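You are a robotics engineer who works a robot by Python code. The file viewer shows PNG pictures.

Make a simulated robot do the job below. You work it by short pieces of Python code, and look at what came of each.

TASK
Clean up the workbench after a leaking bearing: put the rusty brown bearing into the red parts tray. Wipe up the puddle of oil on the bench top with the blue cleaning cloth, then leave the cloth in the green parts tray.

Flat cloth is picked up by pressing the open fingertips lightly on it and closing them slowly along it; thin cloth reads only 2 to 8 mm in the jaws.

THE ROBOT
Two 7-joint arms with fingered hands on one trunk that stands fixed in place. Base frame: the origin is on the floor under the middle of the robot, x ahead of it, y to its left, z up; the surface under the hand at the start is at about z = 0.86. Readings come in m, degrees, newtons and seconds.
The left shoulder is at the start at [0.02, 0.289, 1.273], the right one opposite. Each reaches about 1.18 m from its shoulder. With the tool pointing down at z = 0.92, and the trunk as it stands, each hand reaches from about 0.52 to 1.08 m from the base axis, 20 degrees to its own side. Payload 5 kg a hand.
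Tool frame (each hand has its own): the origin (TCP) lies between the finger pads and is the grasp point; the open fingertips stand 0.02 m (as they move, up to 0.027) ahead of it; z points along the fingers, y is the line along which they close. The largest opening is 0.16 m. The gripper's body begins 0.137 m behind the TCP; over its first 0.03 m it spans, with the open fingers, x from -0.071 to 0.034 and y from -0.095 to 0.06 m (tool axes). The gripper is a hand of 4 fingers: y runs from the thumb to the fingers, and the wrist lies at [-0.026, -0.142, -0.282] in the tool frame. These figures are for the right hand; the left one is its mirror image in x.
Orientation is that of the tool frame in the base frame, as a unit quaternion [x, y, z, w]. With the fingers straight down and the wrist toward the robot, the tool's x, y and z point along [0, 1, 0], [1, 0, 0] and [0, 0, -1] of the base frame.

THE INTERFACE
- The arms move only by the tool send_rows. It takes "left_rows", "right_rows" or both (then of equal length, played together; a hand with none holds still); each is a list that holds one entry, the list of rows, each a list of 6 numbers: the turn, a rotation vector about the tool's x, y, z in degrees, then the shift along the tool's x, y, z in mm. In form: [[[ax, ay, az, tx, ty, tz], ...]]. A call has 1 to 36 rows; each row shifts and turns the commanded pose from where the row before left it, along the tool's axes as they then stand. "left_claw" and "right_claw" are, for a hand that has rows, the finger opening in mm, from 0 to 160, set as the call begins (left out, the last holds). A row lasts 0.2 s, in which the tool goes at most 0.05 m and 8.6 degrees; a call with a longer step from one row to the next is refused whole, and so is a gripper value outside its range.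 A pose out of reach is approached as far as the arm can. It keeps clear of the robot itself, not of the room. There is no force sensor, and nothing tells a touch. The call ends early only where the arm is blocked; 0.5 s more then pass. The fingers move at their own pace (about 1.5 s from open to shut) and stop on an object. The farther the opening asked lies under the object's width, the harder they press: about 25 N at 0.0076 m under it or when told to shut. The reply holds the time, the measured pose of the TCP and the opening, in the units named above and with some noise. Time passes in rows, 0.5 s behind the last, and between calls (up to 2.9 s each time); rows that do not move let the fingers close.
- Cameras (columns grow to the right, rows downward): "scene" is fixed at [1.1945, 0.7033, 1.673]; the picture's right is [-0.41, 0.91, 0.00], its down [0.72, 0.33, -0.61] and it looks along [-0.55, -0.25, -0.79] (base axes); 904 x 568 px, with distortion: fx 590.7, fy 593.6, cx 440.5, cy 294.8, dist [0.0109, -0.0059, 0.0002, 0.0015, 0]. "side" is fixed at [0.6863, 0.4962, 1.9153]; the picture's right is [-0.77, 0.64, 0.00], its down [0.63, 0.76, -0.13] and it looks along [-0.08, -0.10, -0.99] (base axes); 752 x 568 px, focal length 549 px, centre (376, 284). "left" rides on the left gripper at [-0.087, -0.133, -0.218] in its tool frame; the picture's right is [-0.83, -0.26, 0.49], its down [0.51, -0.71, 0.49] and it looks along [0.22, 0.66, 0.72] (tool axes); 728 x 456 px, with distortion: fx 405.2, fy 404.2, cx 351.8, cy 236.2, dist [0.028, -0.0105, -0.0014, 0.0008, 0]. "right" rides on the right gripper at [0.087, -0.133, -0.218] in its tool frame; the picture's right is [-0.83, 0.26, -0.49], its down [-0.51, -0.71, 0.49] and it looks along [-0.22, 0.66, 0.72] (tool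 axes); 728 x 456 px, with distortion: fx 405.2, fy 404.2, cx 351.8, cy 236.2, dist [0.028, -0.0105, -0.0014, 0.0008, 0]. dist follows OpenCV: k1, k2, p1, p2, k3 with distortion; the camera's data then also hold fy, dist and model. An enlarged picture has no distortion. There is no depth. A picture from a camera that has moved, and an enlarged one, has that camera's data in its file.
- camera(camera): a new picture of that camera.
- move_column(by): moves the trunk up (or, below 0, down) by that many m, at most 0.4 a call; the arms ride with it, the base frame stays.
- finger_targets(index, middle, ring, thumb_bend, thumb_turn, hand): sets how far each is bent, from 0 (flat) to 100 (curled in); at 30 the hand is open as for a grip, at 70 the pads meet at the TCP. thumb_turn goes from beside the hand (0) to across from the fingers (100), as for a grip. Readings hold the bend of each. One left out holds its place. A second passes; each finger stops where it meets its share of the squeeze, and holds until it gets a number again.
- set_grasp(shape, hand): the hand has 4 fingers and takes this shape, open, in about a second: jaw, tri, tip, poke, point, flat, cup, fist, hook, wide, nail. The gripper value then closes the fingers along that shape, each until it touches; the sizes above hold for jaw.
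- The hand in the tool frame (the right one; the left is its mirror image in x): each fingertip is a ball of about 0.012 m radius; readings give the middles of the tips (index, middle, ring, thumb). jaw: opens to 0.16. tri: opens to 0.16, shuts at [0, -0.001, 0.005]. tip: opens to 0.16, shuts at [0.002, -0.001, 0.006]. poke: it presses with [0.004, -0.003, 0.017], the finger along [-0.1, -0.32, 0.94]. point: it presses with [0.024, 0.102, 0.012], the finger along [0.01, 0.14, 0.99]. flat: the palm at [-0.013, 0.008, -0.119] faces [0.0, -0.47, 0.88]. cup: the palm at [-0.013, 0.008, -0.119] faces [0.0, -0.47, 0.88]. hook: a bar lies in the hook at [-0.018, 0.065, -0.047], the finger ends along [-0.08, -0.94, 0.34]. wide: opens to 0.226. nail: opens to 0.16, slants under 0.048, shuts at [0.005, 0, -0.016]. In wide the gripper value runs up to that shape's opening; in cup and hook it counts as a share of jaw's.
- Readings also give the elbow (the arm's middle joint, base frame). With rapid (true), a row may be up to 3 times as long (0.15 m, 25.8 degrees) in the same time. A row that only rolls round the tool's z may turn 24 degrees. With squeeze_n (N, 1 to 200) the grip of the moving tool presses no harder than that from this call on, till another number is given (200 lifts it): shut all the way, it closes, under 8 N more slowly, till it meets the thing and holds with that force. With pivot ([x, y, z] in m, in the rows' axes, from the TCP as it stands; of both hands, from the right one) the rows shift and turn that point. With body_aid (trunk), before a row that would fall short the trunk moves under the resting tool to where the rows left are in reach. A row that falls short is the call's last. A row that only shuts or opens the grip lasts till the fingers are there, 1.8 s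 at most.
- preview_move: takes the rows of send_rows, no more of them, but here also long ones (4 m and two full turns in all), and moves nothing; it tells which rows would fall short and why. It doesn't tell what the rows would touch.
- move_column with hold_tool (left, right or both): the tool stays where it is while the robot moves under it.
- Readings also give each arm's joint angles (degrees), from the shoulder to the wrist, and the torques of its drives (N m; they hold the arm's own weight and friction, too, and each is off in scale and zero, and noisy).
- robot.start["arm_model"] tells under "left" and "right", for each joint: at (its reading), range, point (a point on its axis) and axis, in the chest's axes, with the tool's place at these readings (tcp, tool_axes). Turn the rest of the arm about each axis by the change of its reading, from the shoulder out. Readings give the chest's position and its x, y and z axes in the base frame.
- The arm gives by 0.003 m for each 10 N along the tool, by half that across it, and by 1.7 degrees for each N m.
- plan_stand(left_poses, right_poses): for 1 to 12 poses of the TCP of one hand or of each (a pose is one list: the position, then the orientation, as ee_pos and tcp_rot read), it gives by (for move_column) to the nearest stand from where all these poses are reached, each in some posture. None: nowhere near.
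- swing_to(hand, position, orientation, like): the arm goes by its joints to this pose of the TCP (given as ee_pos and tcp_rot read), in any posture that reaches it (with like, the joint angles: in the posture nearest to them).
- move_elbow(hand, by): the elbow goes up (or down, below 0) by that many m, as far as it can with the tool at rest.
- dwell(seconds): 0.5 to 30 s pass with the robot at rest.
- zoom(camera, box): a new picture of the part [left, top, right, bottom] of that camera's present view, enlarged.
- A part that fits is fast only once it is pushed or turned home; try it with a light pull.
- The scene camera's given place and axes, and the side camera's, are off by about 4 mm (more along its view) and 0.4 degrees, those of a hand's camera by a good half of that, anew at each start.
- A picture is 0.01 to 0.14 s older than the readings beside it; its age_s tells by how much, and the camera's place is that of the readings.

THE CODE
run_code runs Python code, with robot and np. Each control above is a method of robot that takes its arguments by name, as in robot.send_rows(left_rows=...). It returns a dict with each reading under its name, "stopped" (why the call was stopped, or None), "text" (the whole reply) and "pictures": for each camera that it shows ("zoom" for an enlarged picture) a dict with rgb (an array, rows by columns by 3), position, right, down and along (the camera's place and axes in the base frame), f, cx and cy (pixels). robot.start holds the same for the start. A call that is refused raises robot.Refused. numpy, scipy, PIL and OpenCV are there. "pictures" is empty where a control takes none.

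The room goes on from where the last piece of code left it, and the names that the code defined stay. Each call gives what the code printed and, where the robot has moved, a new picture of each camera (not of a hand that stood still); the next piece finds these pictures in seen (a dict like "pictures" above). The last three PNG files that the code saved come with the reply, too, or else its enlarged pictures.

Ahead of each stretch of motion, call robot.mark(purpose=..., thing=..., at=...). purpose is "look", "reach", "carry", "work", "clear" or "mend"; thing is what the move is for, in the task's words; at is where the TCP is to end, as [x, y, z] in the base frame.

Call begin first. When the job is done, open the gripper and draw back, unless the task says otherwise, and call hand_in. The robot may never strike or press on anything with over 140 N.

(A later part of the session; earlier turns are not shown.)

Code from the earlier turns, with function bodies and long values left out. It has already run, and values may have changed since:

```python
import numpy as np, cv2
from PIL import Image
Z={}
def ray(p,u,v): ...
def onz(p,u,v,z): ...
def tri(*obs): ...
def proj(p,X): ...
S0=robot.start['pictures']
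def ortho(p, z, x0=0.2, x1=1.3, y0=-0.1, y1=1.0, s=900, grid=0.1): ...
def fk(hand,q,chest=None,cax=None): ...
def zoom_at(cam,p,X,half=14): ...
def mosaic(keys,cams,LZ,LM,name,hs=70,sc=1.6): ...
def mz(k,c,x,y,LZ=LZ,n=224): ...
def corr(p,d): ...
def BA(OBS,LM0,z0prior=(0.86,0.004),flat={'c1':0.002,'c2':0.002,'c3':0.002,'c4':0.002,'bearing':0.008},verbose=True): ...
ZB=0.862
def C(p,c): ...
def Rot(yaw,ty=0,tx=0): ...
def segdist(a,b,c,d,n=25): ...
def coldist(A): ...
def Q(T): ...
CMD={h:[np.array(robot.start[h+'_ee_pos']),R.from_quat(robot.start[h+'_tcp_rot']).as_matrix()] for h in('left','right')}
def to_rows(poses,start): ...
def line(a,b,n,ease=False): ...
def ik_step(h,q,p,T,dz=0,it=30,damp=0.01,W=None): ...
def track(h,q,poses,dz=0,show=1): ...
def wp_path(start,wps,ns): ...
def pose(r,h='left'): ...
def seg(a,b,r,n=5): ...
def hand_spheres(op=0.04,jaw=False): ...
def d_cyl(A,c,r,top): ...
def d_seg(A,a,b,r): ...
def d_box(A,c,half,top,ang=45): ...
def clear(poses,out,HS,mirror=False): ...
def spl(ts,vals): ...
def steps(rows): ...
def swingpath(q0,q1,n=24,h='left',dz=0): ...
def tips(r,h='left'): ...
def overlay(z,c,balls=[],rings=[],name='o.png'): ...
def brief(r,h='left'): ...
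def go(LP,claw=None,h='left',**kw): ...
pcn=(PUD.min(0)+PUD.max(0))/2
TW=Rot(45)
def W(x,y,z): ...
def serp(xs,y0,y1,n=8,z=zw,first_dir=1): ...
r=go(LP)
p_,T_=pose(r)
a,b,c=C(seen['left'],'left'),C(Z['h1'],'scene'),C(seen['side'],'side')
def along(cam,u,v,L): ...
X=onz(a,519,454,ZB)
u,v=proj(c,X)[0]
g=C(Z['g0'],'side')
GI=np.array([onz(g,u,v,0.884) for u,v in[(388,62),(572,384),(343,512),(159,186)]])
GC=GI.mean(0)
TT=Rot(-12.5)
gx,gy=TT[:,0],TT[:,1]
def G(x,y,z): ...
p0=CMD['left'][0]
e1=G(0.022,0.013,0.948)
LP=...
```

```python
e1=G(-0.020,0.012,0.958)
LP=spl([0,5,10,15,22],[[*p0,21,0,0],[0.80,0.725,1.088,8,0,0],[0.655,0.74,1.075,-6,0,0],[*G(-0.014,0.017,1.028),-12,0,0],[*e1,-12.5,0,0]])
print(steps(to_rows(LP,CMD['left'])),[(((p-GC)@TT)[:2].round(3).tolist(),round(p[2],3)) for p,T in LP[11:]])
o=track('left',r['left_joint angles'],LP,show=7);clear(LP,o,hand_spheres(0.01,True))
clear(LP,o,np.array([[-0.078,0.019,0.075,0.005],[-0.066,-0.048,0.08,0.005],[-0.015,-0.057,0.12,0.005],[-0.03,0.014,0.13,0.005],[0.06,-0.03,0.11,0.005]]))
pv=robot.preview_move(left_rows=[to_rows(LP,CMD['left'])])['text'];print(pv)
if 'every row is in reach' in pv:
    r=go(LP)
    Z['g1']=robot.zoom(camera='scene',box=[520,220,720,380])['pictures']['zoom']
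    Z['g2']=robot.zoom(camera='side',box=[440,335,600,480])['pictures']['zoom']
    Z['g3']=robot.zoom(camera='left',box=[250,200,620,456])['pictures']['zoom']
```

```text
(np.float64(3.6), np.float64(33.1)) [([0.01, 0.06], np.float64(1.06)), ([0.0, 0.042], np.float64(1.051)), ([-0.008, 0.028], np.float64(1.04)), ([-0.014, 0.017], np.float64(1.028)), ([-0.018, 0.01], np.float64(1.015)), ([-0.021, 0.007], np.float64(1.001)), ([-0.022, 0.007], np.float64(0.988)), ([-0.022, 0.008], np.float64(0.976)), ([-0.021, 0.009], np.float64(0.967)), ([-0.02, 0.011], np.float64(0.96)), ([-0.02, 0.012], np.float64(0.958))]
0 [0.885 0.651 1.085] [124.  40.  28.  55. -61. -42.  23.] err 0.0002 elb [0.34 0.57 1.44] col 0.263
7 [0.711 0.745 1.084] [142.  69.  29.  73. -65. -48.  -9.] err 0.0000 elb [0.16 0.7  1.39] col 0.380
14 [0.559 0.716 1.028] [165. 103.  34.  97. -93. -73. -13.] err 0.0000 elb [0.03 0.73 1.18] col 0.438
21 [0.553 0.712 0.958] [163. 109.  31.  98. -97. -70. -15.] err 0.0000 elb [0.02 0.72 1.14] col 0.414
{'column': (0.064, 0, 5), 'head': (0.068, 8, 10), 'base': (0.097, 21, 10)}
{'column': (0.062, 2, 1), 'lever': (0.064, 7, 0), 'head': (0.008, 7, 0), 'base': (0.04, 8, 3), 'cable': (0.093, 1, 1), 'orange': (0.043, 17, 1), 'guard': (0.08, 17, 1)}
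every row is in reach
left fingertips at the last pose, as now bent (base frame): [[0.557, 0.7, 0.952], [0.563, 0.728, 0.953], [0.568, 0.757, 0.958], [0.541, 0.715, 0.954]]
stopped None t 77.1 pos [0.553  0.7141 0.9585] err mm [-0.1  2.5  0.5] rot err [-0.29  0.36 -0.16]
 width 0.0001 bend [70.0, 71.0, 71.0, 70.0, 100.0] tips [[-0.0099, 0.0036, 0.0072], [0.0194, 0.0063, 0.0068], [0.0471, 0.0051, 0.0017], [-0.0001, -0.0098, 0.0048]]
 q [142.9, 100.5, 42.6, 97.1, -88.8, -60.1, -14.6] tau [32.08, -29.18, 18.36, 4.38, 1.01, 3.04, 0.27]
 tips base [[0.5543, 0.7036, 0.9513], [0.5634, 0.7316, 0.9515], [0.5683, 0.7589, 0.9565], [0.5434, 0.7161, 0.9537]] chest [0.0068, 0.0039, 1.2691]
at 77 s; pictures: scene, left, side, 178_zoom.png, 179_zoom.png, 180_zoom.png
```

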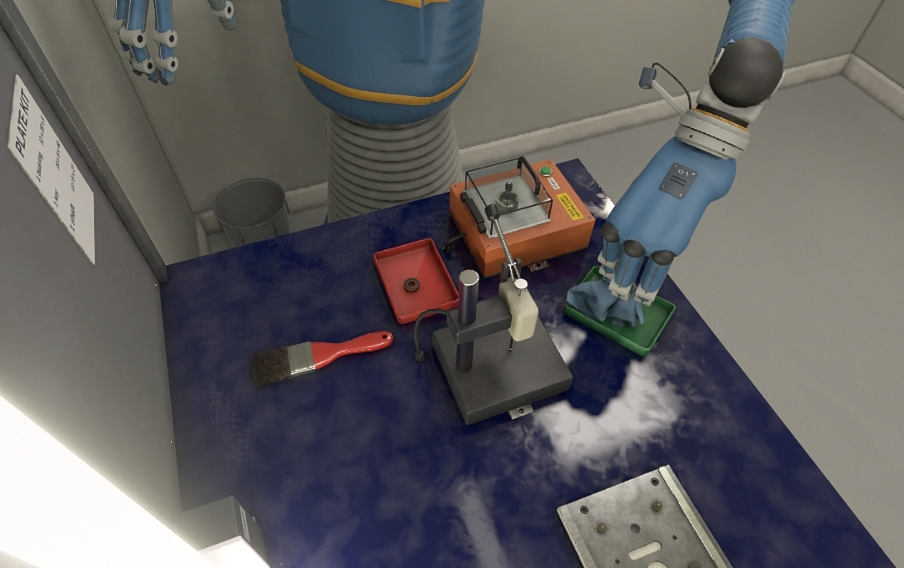

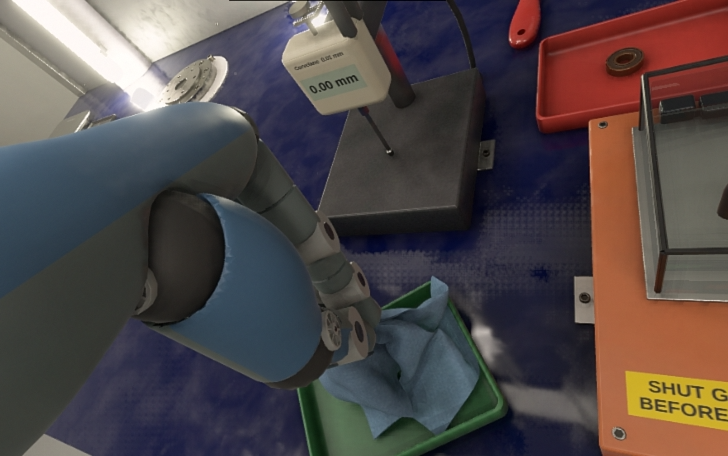

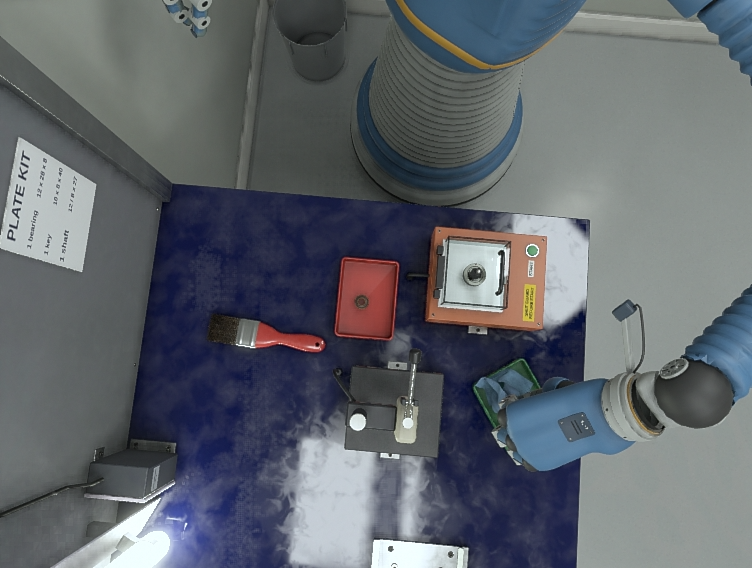

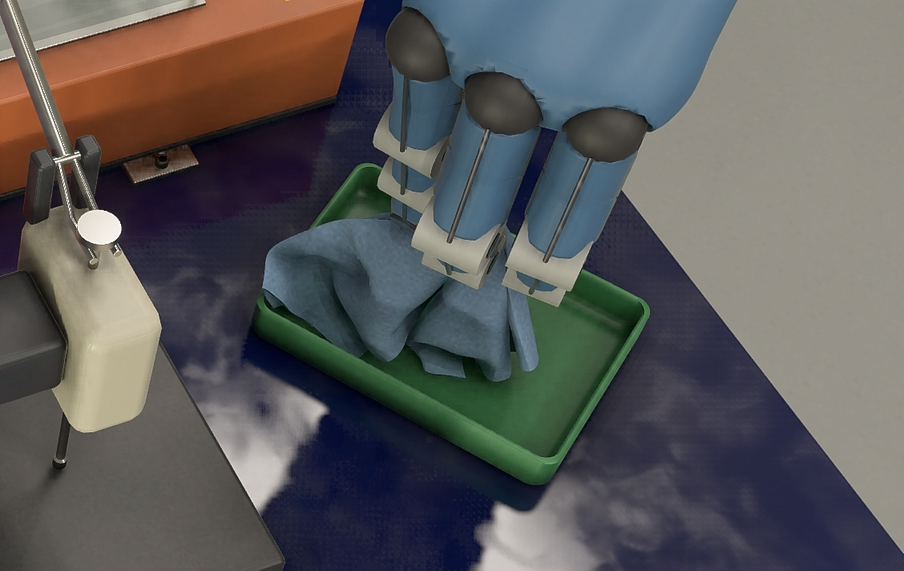

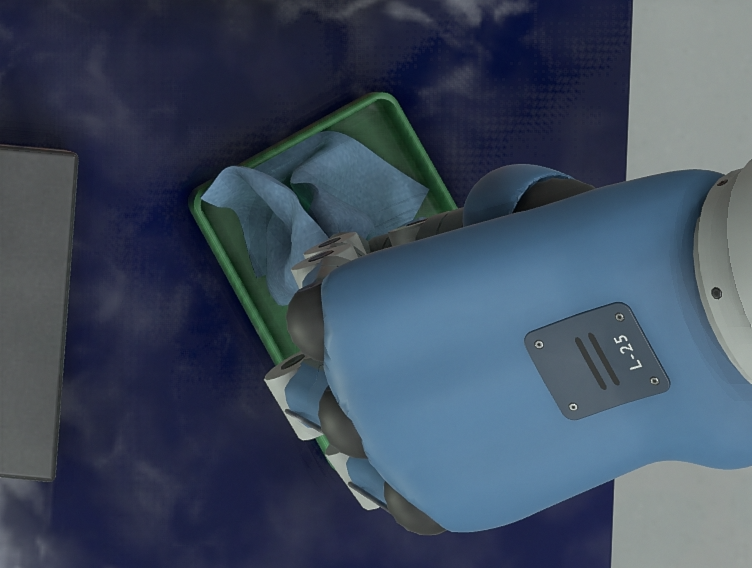

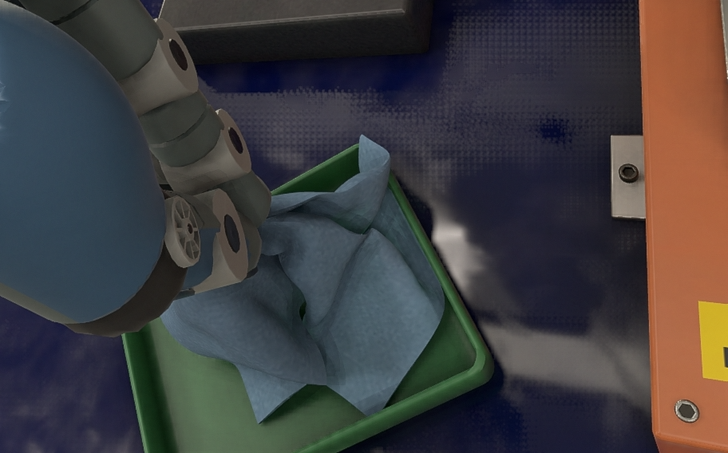

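```python
LP=[(G(x,y,z),TT) for x,y,z in[(-0.016,0.011,0.957),(-0.006,0.008,0.954),(0.007,0.005,0.949),(0.018,0.002,0.941),(0.023,0.0,0.931),(0.022,0.0,0.921),(0.018,0.0,0.913),(0.015,0.0,0.909)]]
r=go(LP)
Z['g1']=robot.zoom(camera='scene',box=[520,220,720,380])['pictures']['zoom']
Z['g3']=robot.zoom(camera='left',box=[250,200,620,456])['pictures']['zoom']
```

```text
stopped None t 80.1 pos [0.5491 0.7476 0.9103] err mm [ 0.1 -0.8  1.3] rot err [0.11 0.23 0.16]
 width 0.0001 bend [70.0, 71.0, 71.0, 70.0, 100.0] tips [[-0.0099, 0.0036, 0.0072], [0.0194, 0.0063, 0.0068], [0.0471, 0.0051, 0.0017], [-0.0001, -0.0098, 0.0048]]
 q [144.2, 101.7, 36.5, 92.3, -87.3, -55.1, -20.8] tau [30.72, -30.6, 18.22, 5.2, 1.3, 2.84, 0.24]
 tips base [[0.5505, 0.7372, 0.9031], [0.5594, 0.7652, 0.9035], [0.5641, 0.7925, 0.9086], [0.5395, 0.7496, 0.9055]] chest [0.0048, 0.0052, 1.2731]
at 80 s; pictures: scene, left, side, 183_zoom.png, 184_zoom.png
```

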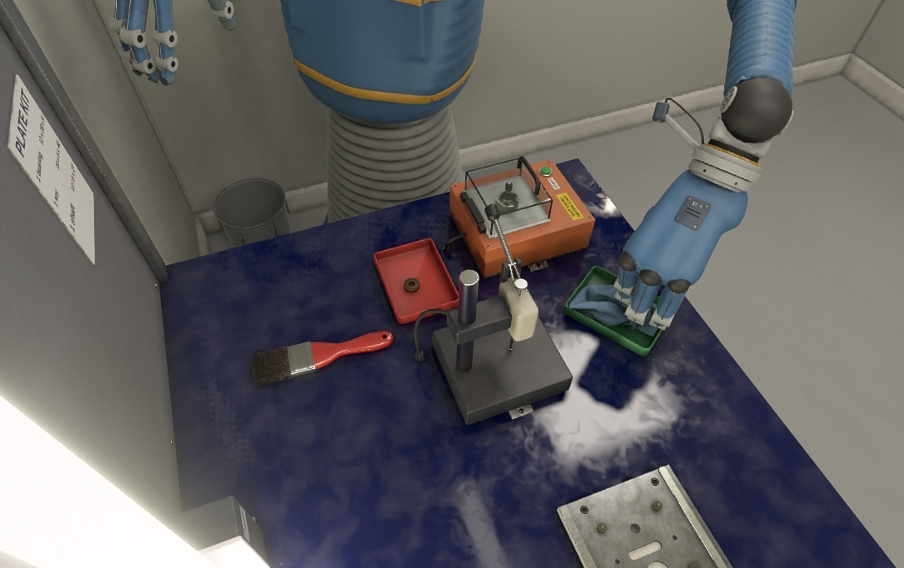

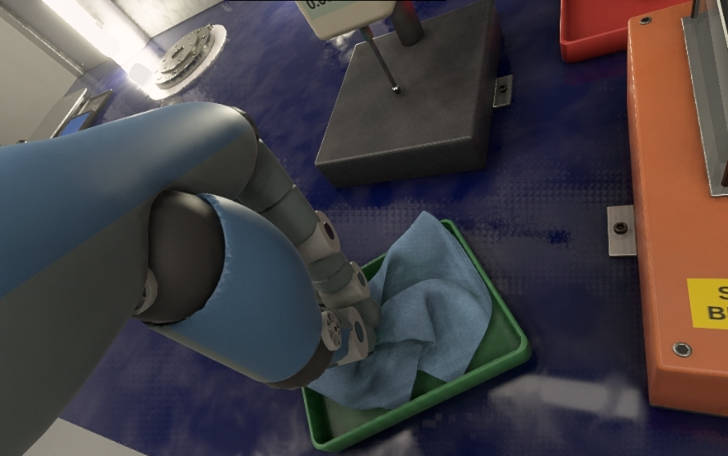

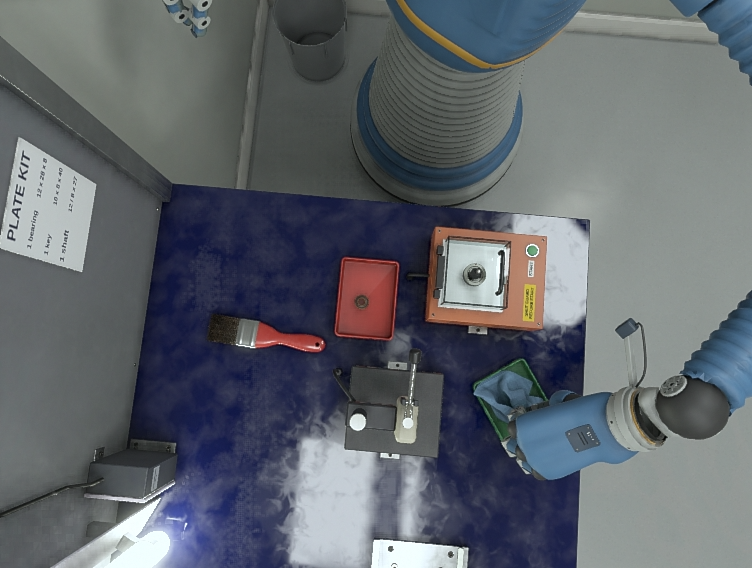

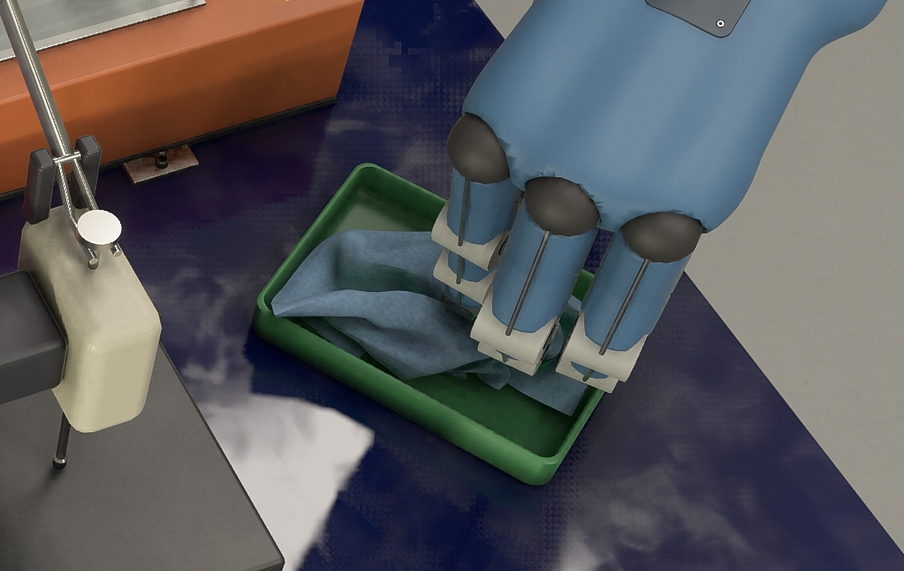

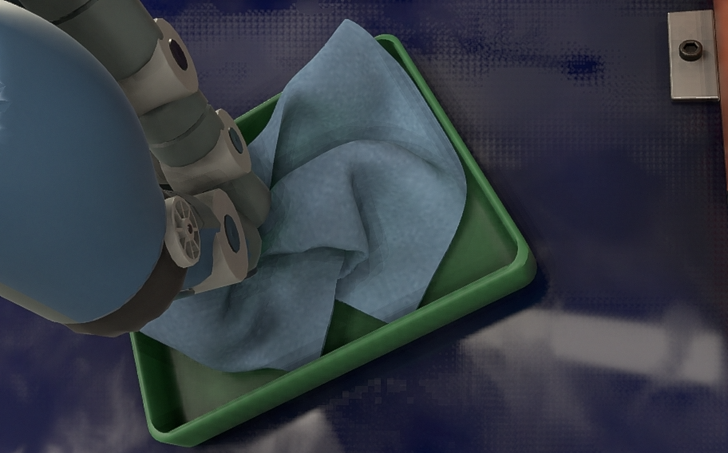

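```python
p0=CMD['left'][0]
end=p0+np.array([-0.035,0.035,0.17])
robot.mark(purpose='clear',thing='blue cleaning cloth',at=[float(x) for x in end])
LP=[(p0,TT),(p0+[0,0,0.001],TT),(p0+[0,0,0.005],TT)]+[(p0+np.array([-0.035*a,0.035*a,z]),TT) for a,z in[(0,0.014),(0,0.03),(0.03,0.052),(0.12,0.078),(0.3,0.105),(0.55,0.13),(0.78,0.151),(0.94,0.165),(1,0.17)]]
pv=robot.preview_move(left_rows=[to_rows(LP,CMD['left'])])['text'];print(pv)
if 'every row is in reach' in pv:
    r=go(LP,claw=70)
    Z['g1']=robot.zoom(camera='scene',box=[520,220,720,380])['pictures']['zoom']
    Z['g2']=robot.zoom(camera='side',box=[440,335,600,480])['pictures']['zoom']
    Z['f1']=robot.zoom(camera='scene',box=[240,220,560,540])['pictures']['zoom']
```

```text
every row is in reach
left fingertips at the last pose, as now bent (base frame): [[0.515, 0.772, 1.073], [0.524, 0.8, 1.073], [0.529, 0.829, 1.079], [0.504, 0.785, 1.076]]
stopped None t 84.0 pos [0.5151 0.7824 1.0804] err mm [ 1.1 -1.   1.4] rot err [-0.18 -0.14  0.16]
 width 0.0683 bend [52.0, 53.0, 52.0, 53.0, 100.0] tips [[-0.0096, 0.0473, 0.0075], [0.0189, 0.0469, 0.0055], [0.0484, 0.0474, 0.0012], [0.0001, -0.0489, 0.0053]]
 q [150.5, 102.1, 54.0, 90.2, -87.7, -78.7, -21.2] tau [28.74, -34.55, 16.65, 5.25, 1.51, 2.84, 0.26]
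 tips base [[0.5593, 0.7629, 1.0731], [0.565, 0.7908, 1.075], [0.5718, 0.8195, 1.0792], [0.4674, 0.7929, 1.0749]] chest [0.0065, 0.0038, 1.2735]
at 84 s; pictures: scene, left, side, 188_zoom.png, 189_zoom.png, 190_zoom.png
```

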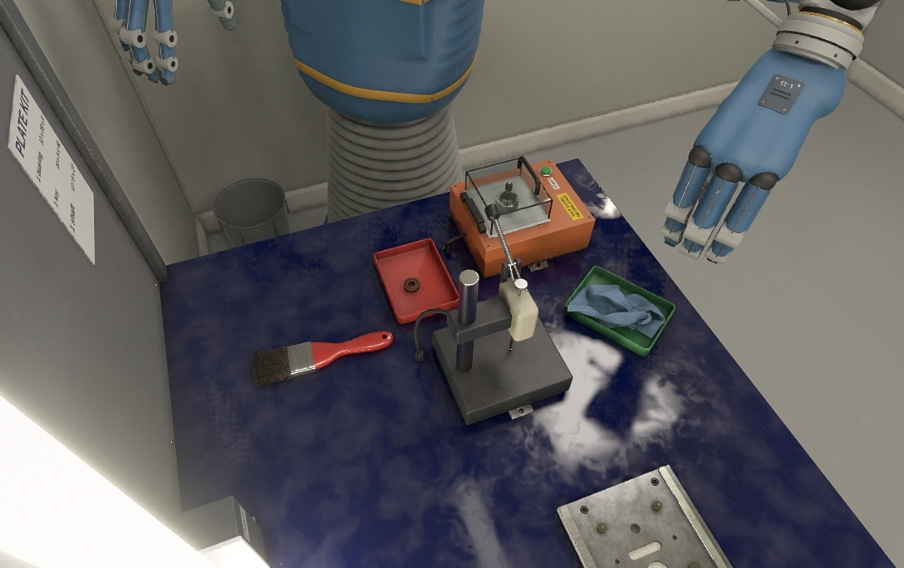

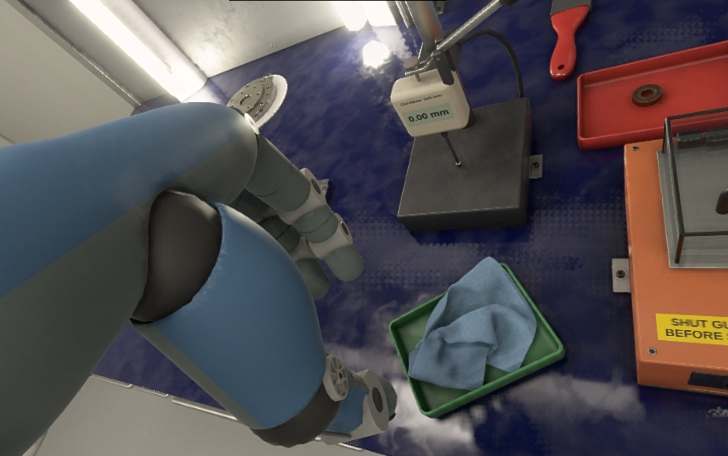

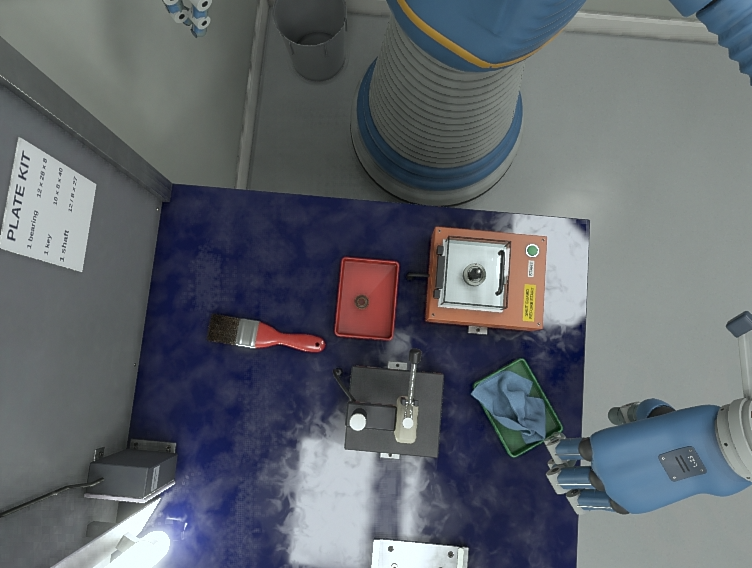

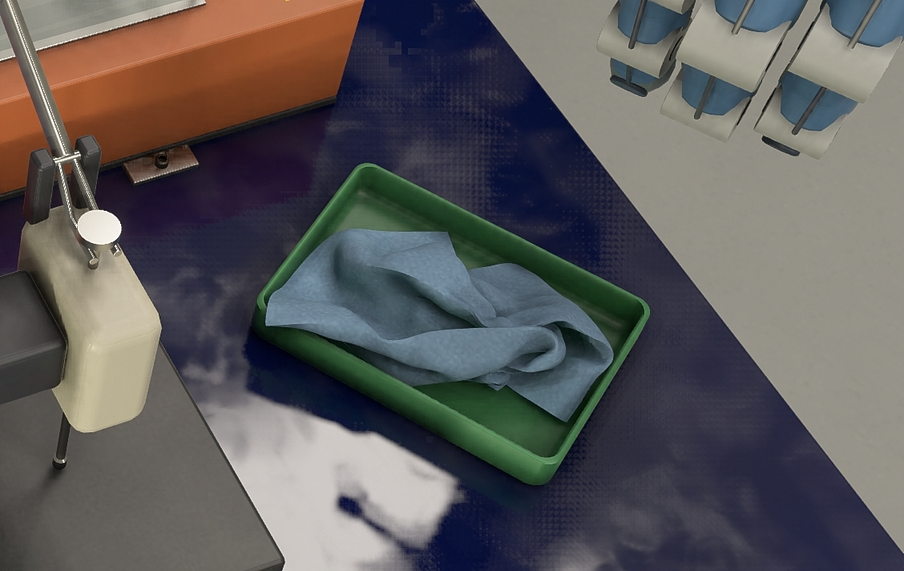

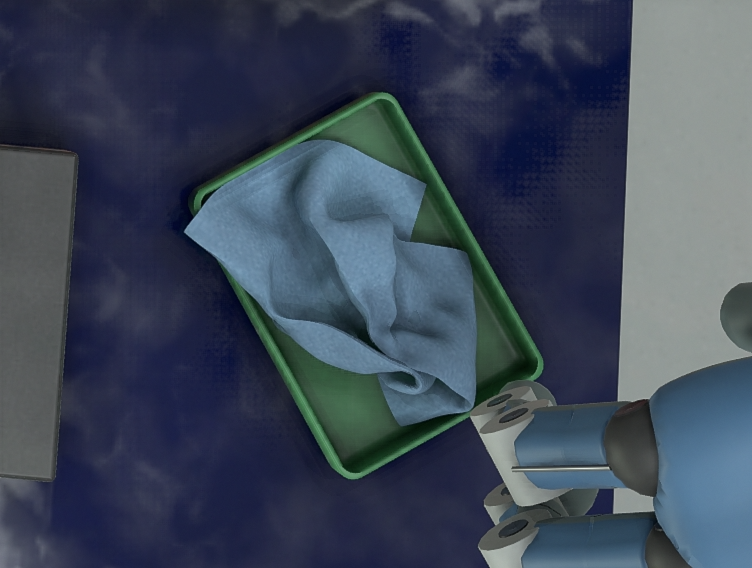

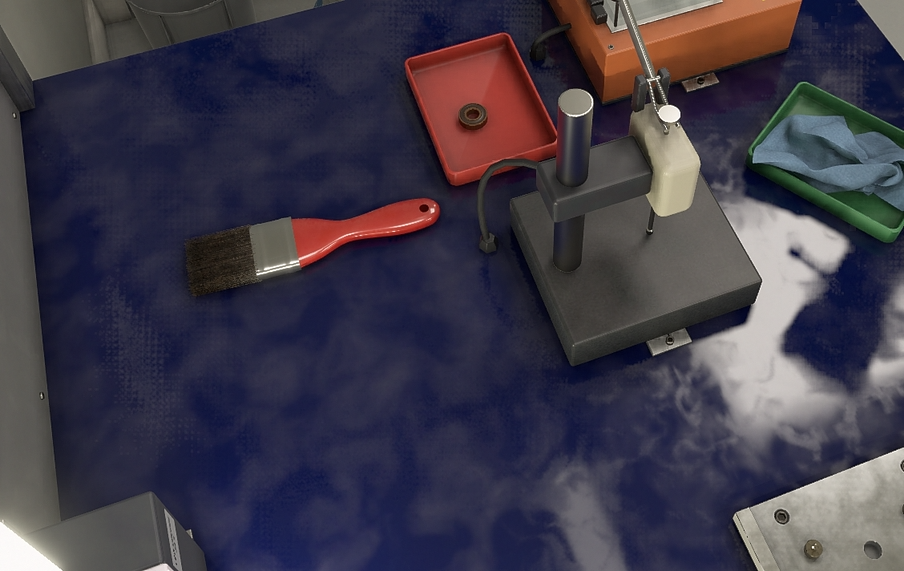

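```python
a=robot.zoom(camera='side',box=[228,380,308,460])['pictures']['zoom'];b=robot.zoom(camera='scene',box=[310,398,420,478])['pictures']['zoom']
Image.fromarray(np.hstack([a['rgb'][:568],b['rgb'][:568]])).save('dry.png')
n=robot.camera(camera='side')['pictures']['side']['rgb'];s=S0['side']['rgb']
Image.fromarray(cv2.resize(np.clip(np.abs(n.astype(int)-s.astype(int))*3,0,255).astype(np.uint8)[170:568,120:620],None,fx=2,fy=2)).save('diff.png')
```

```text
at 84 s; pictures: dry.png, diff.png
```

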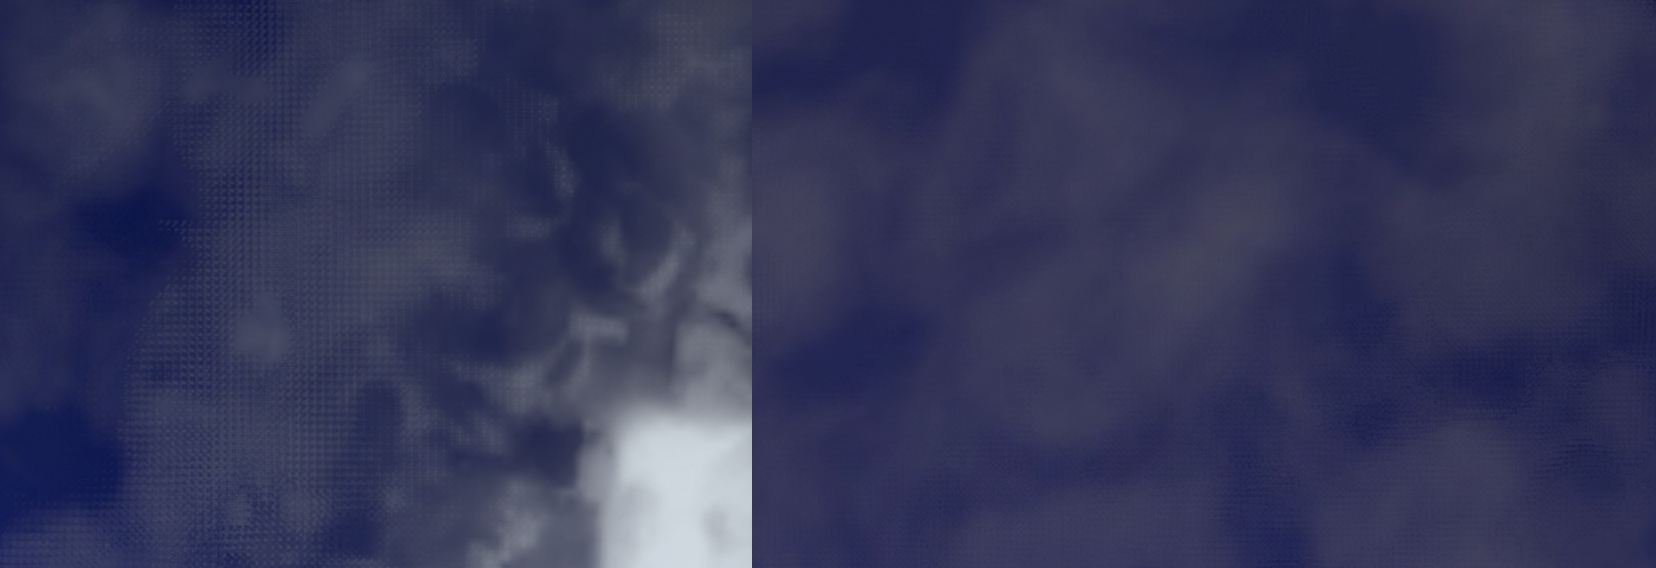

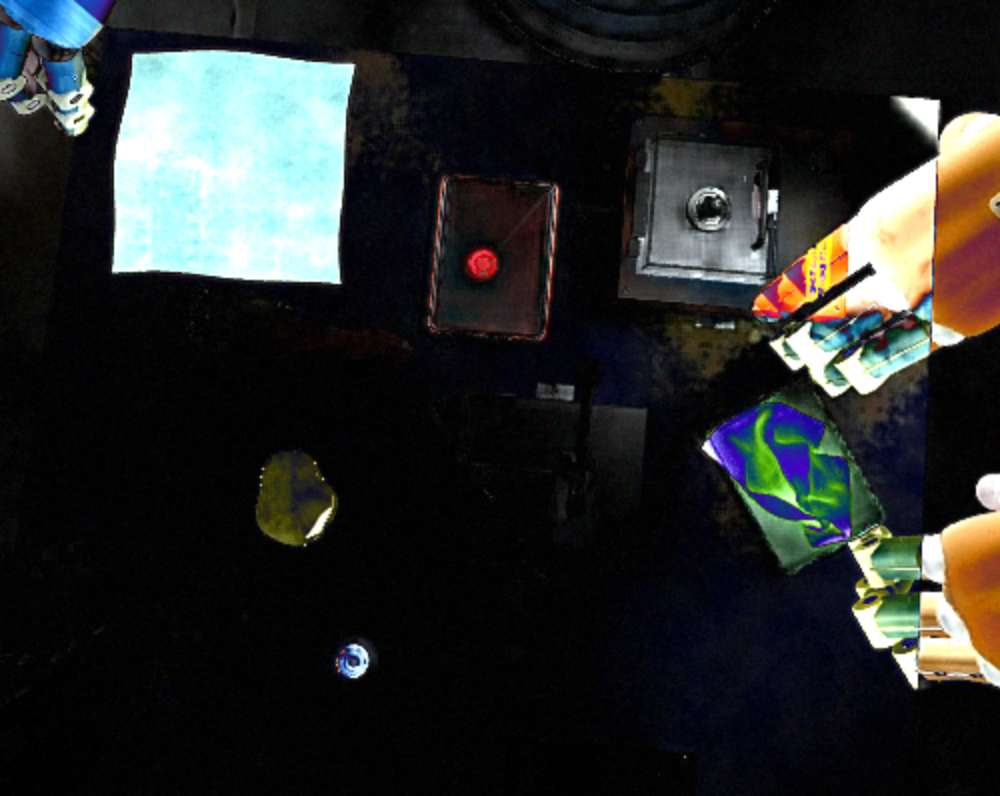

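Request:
hand_in()

```text
Handed in.
```

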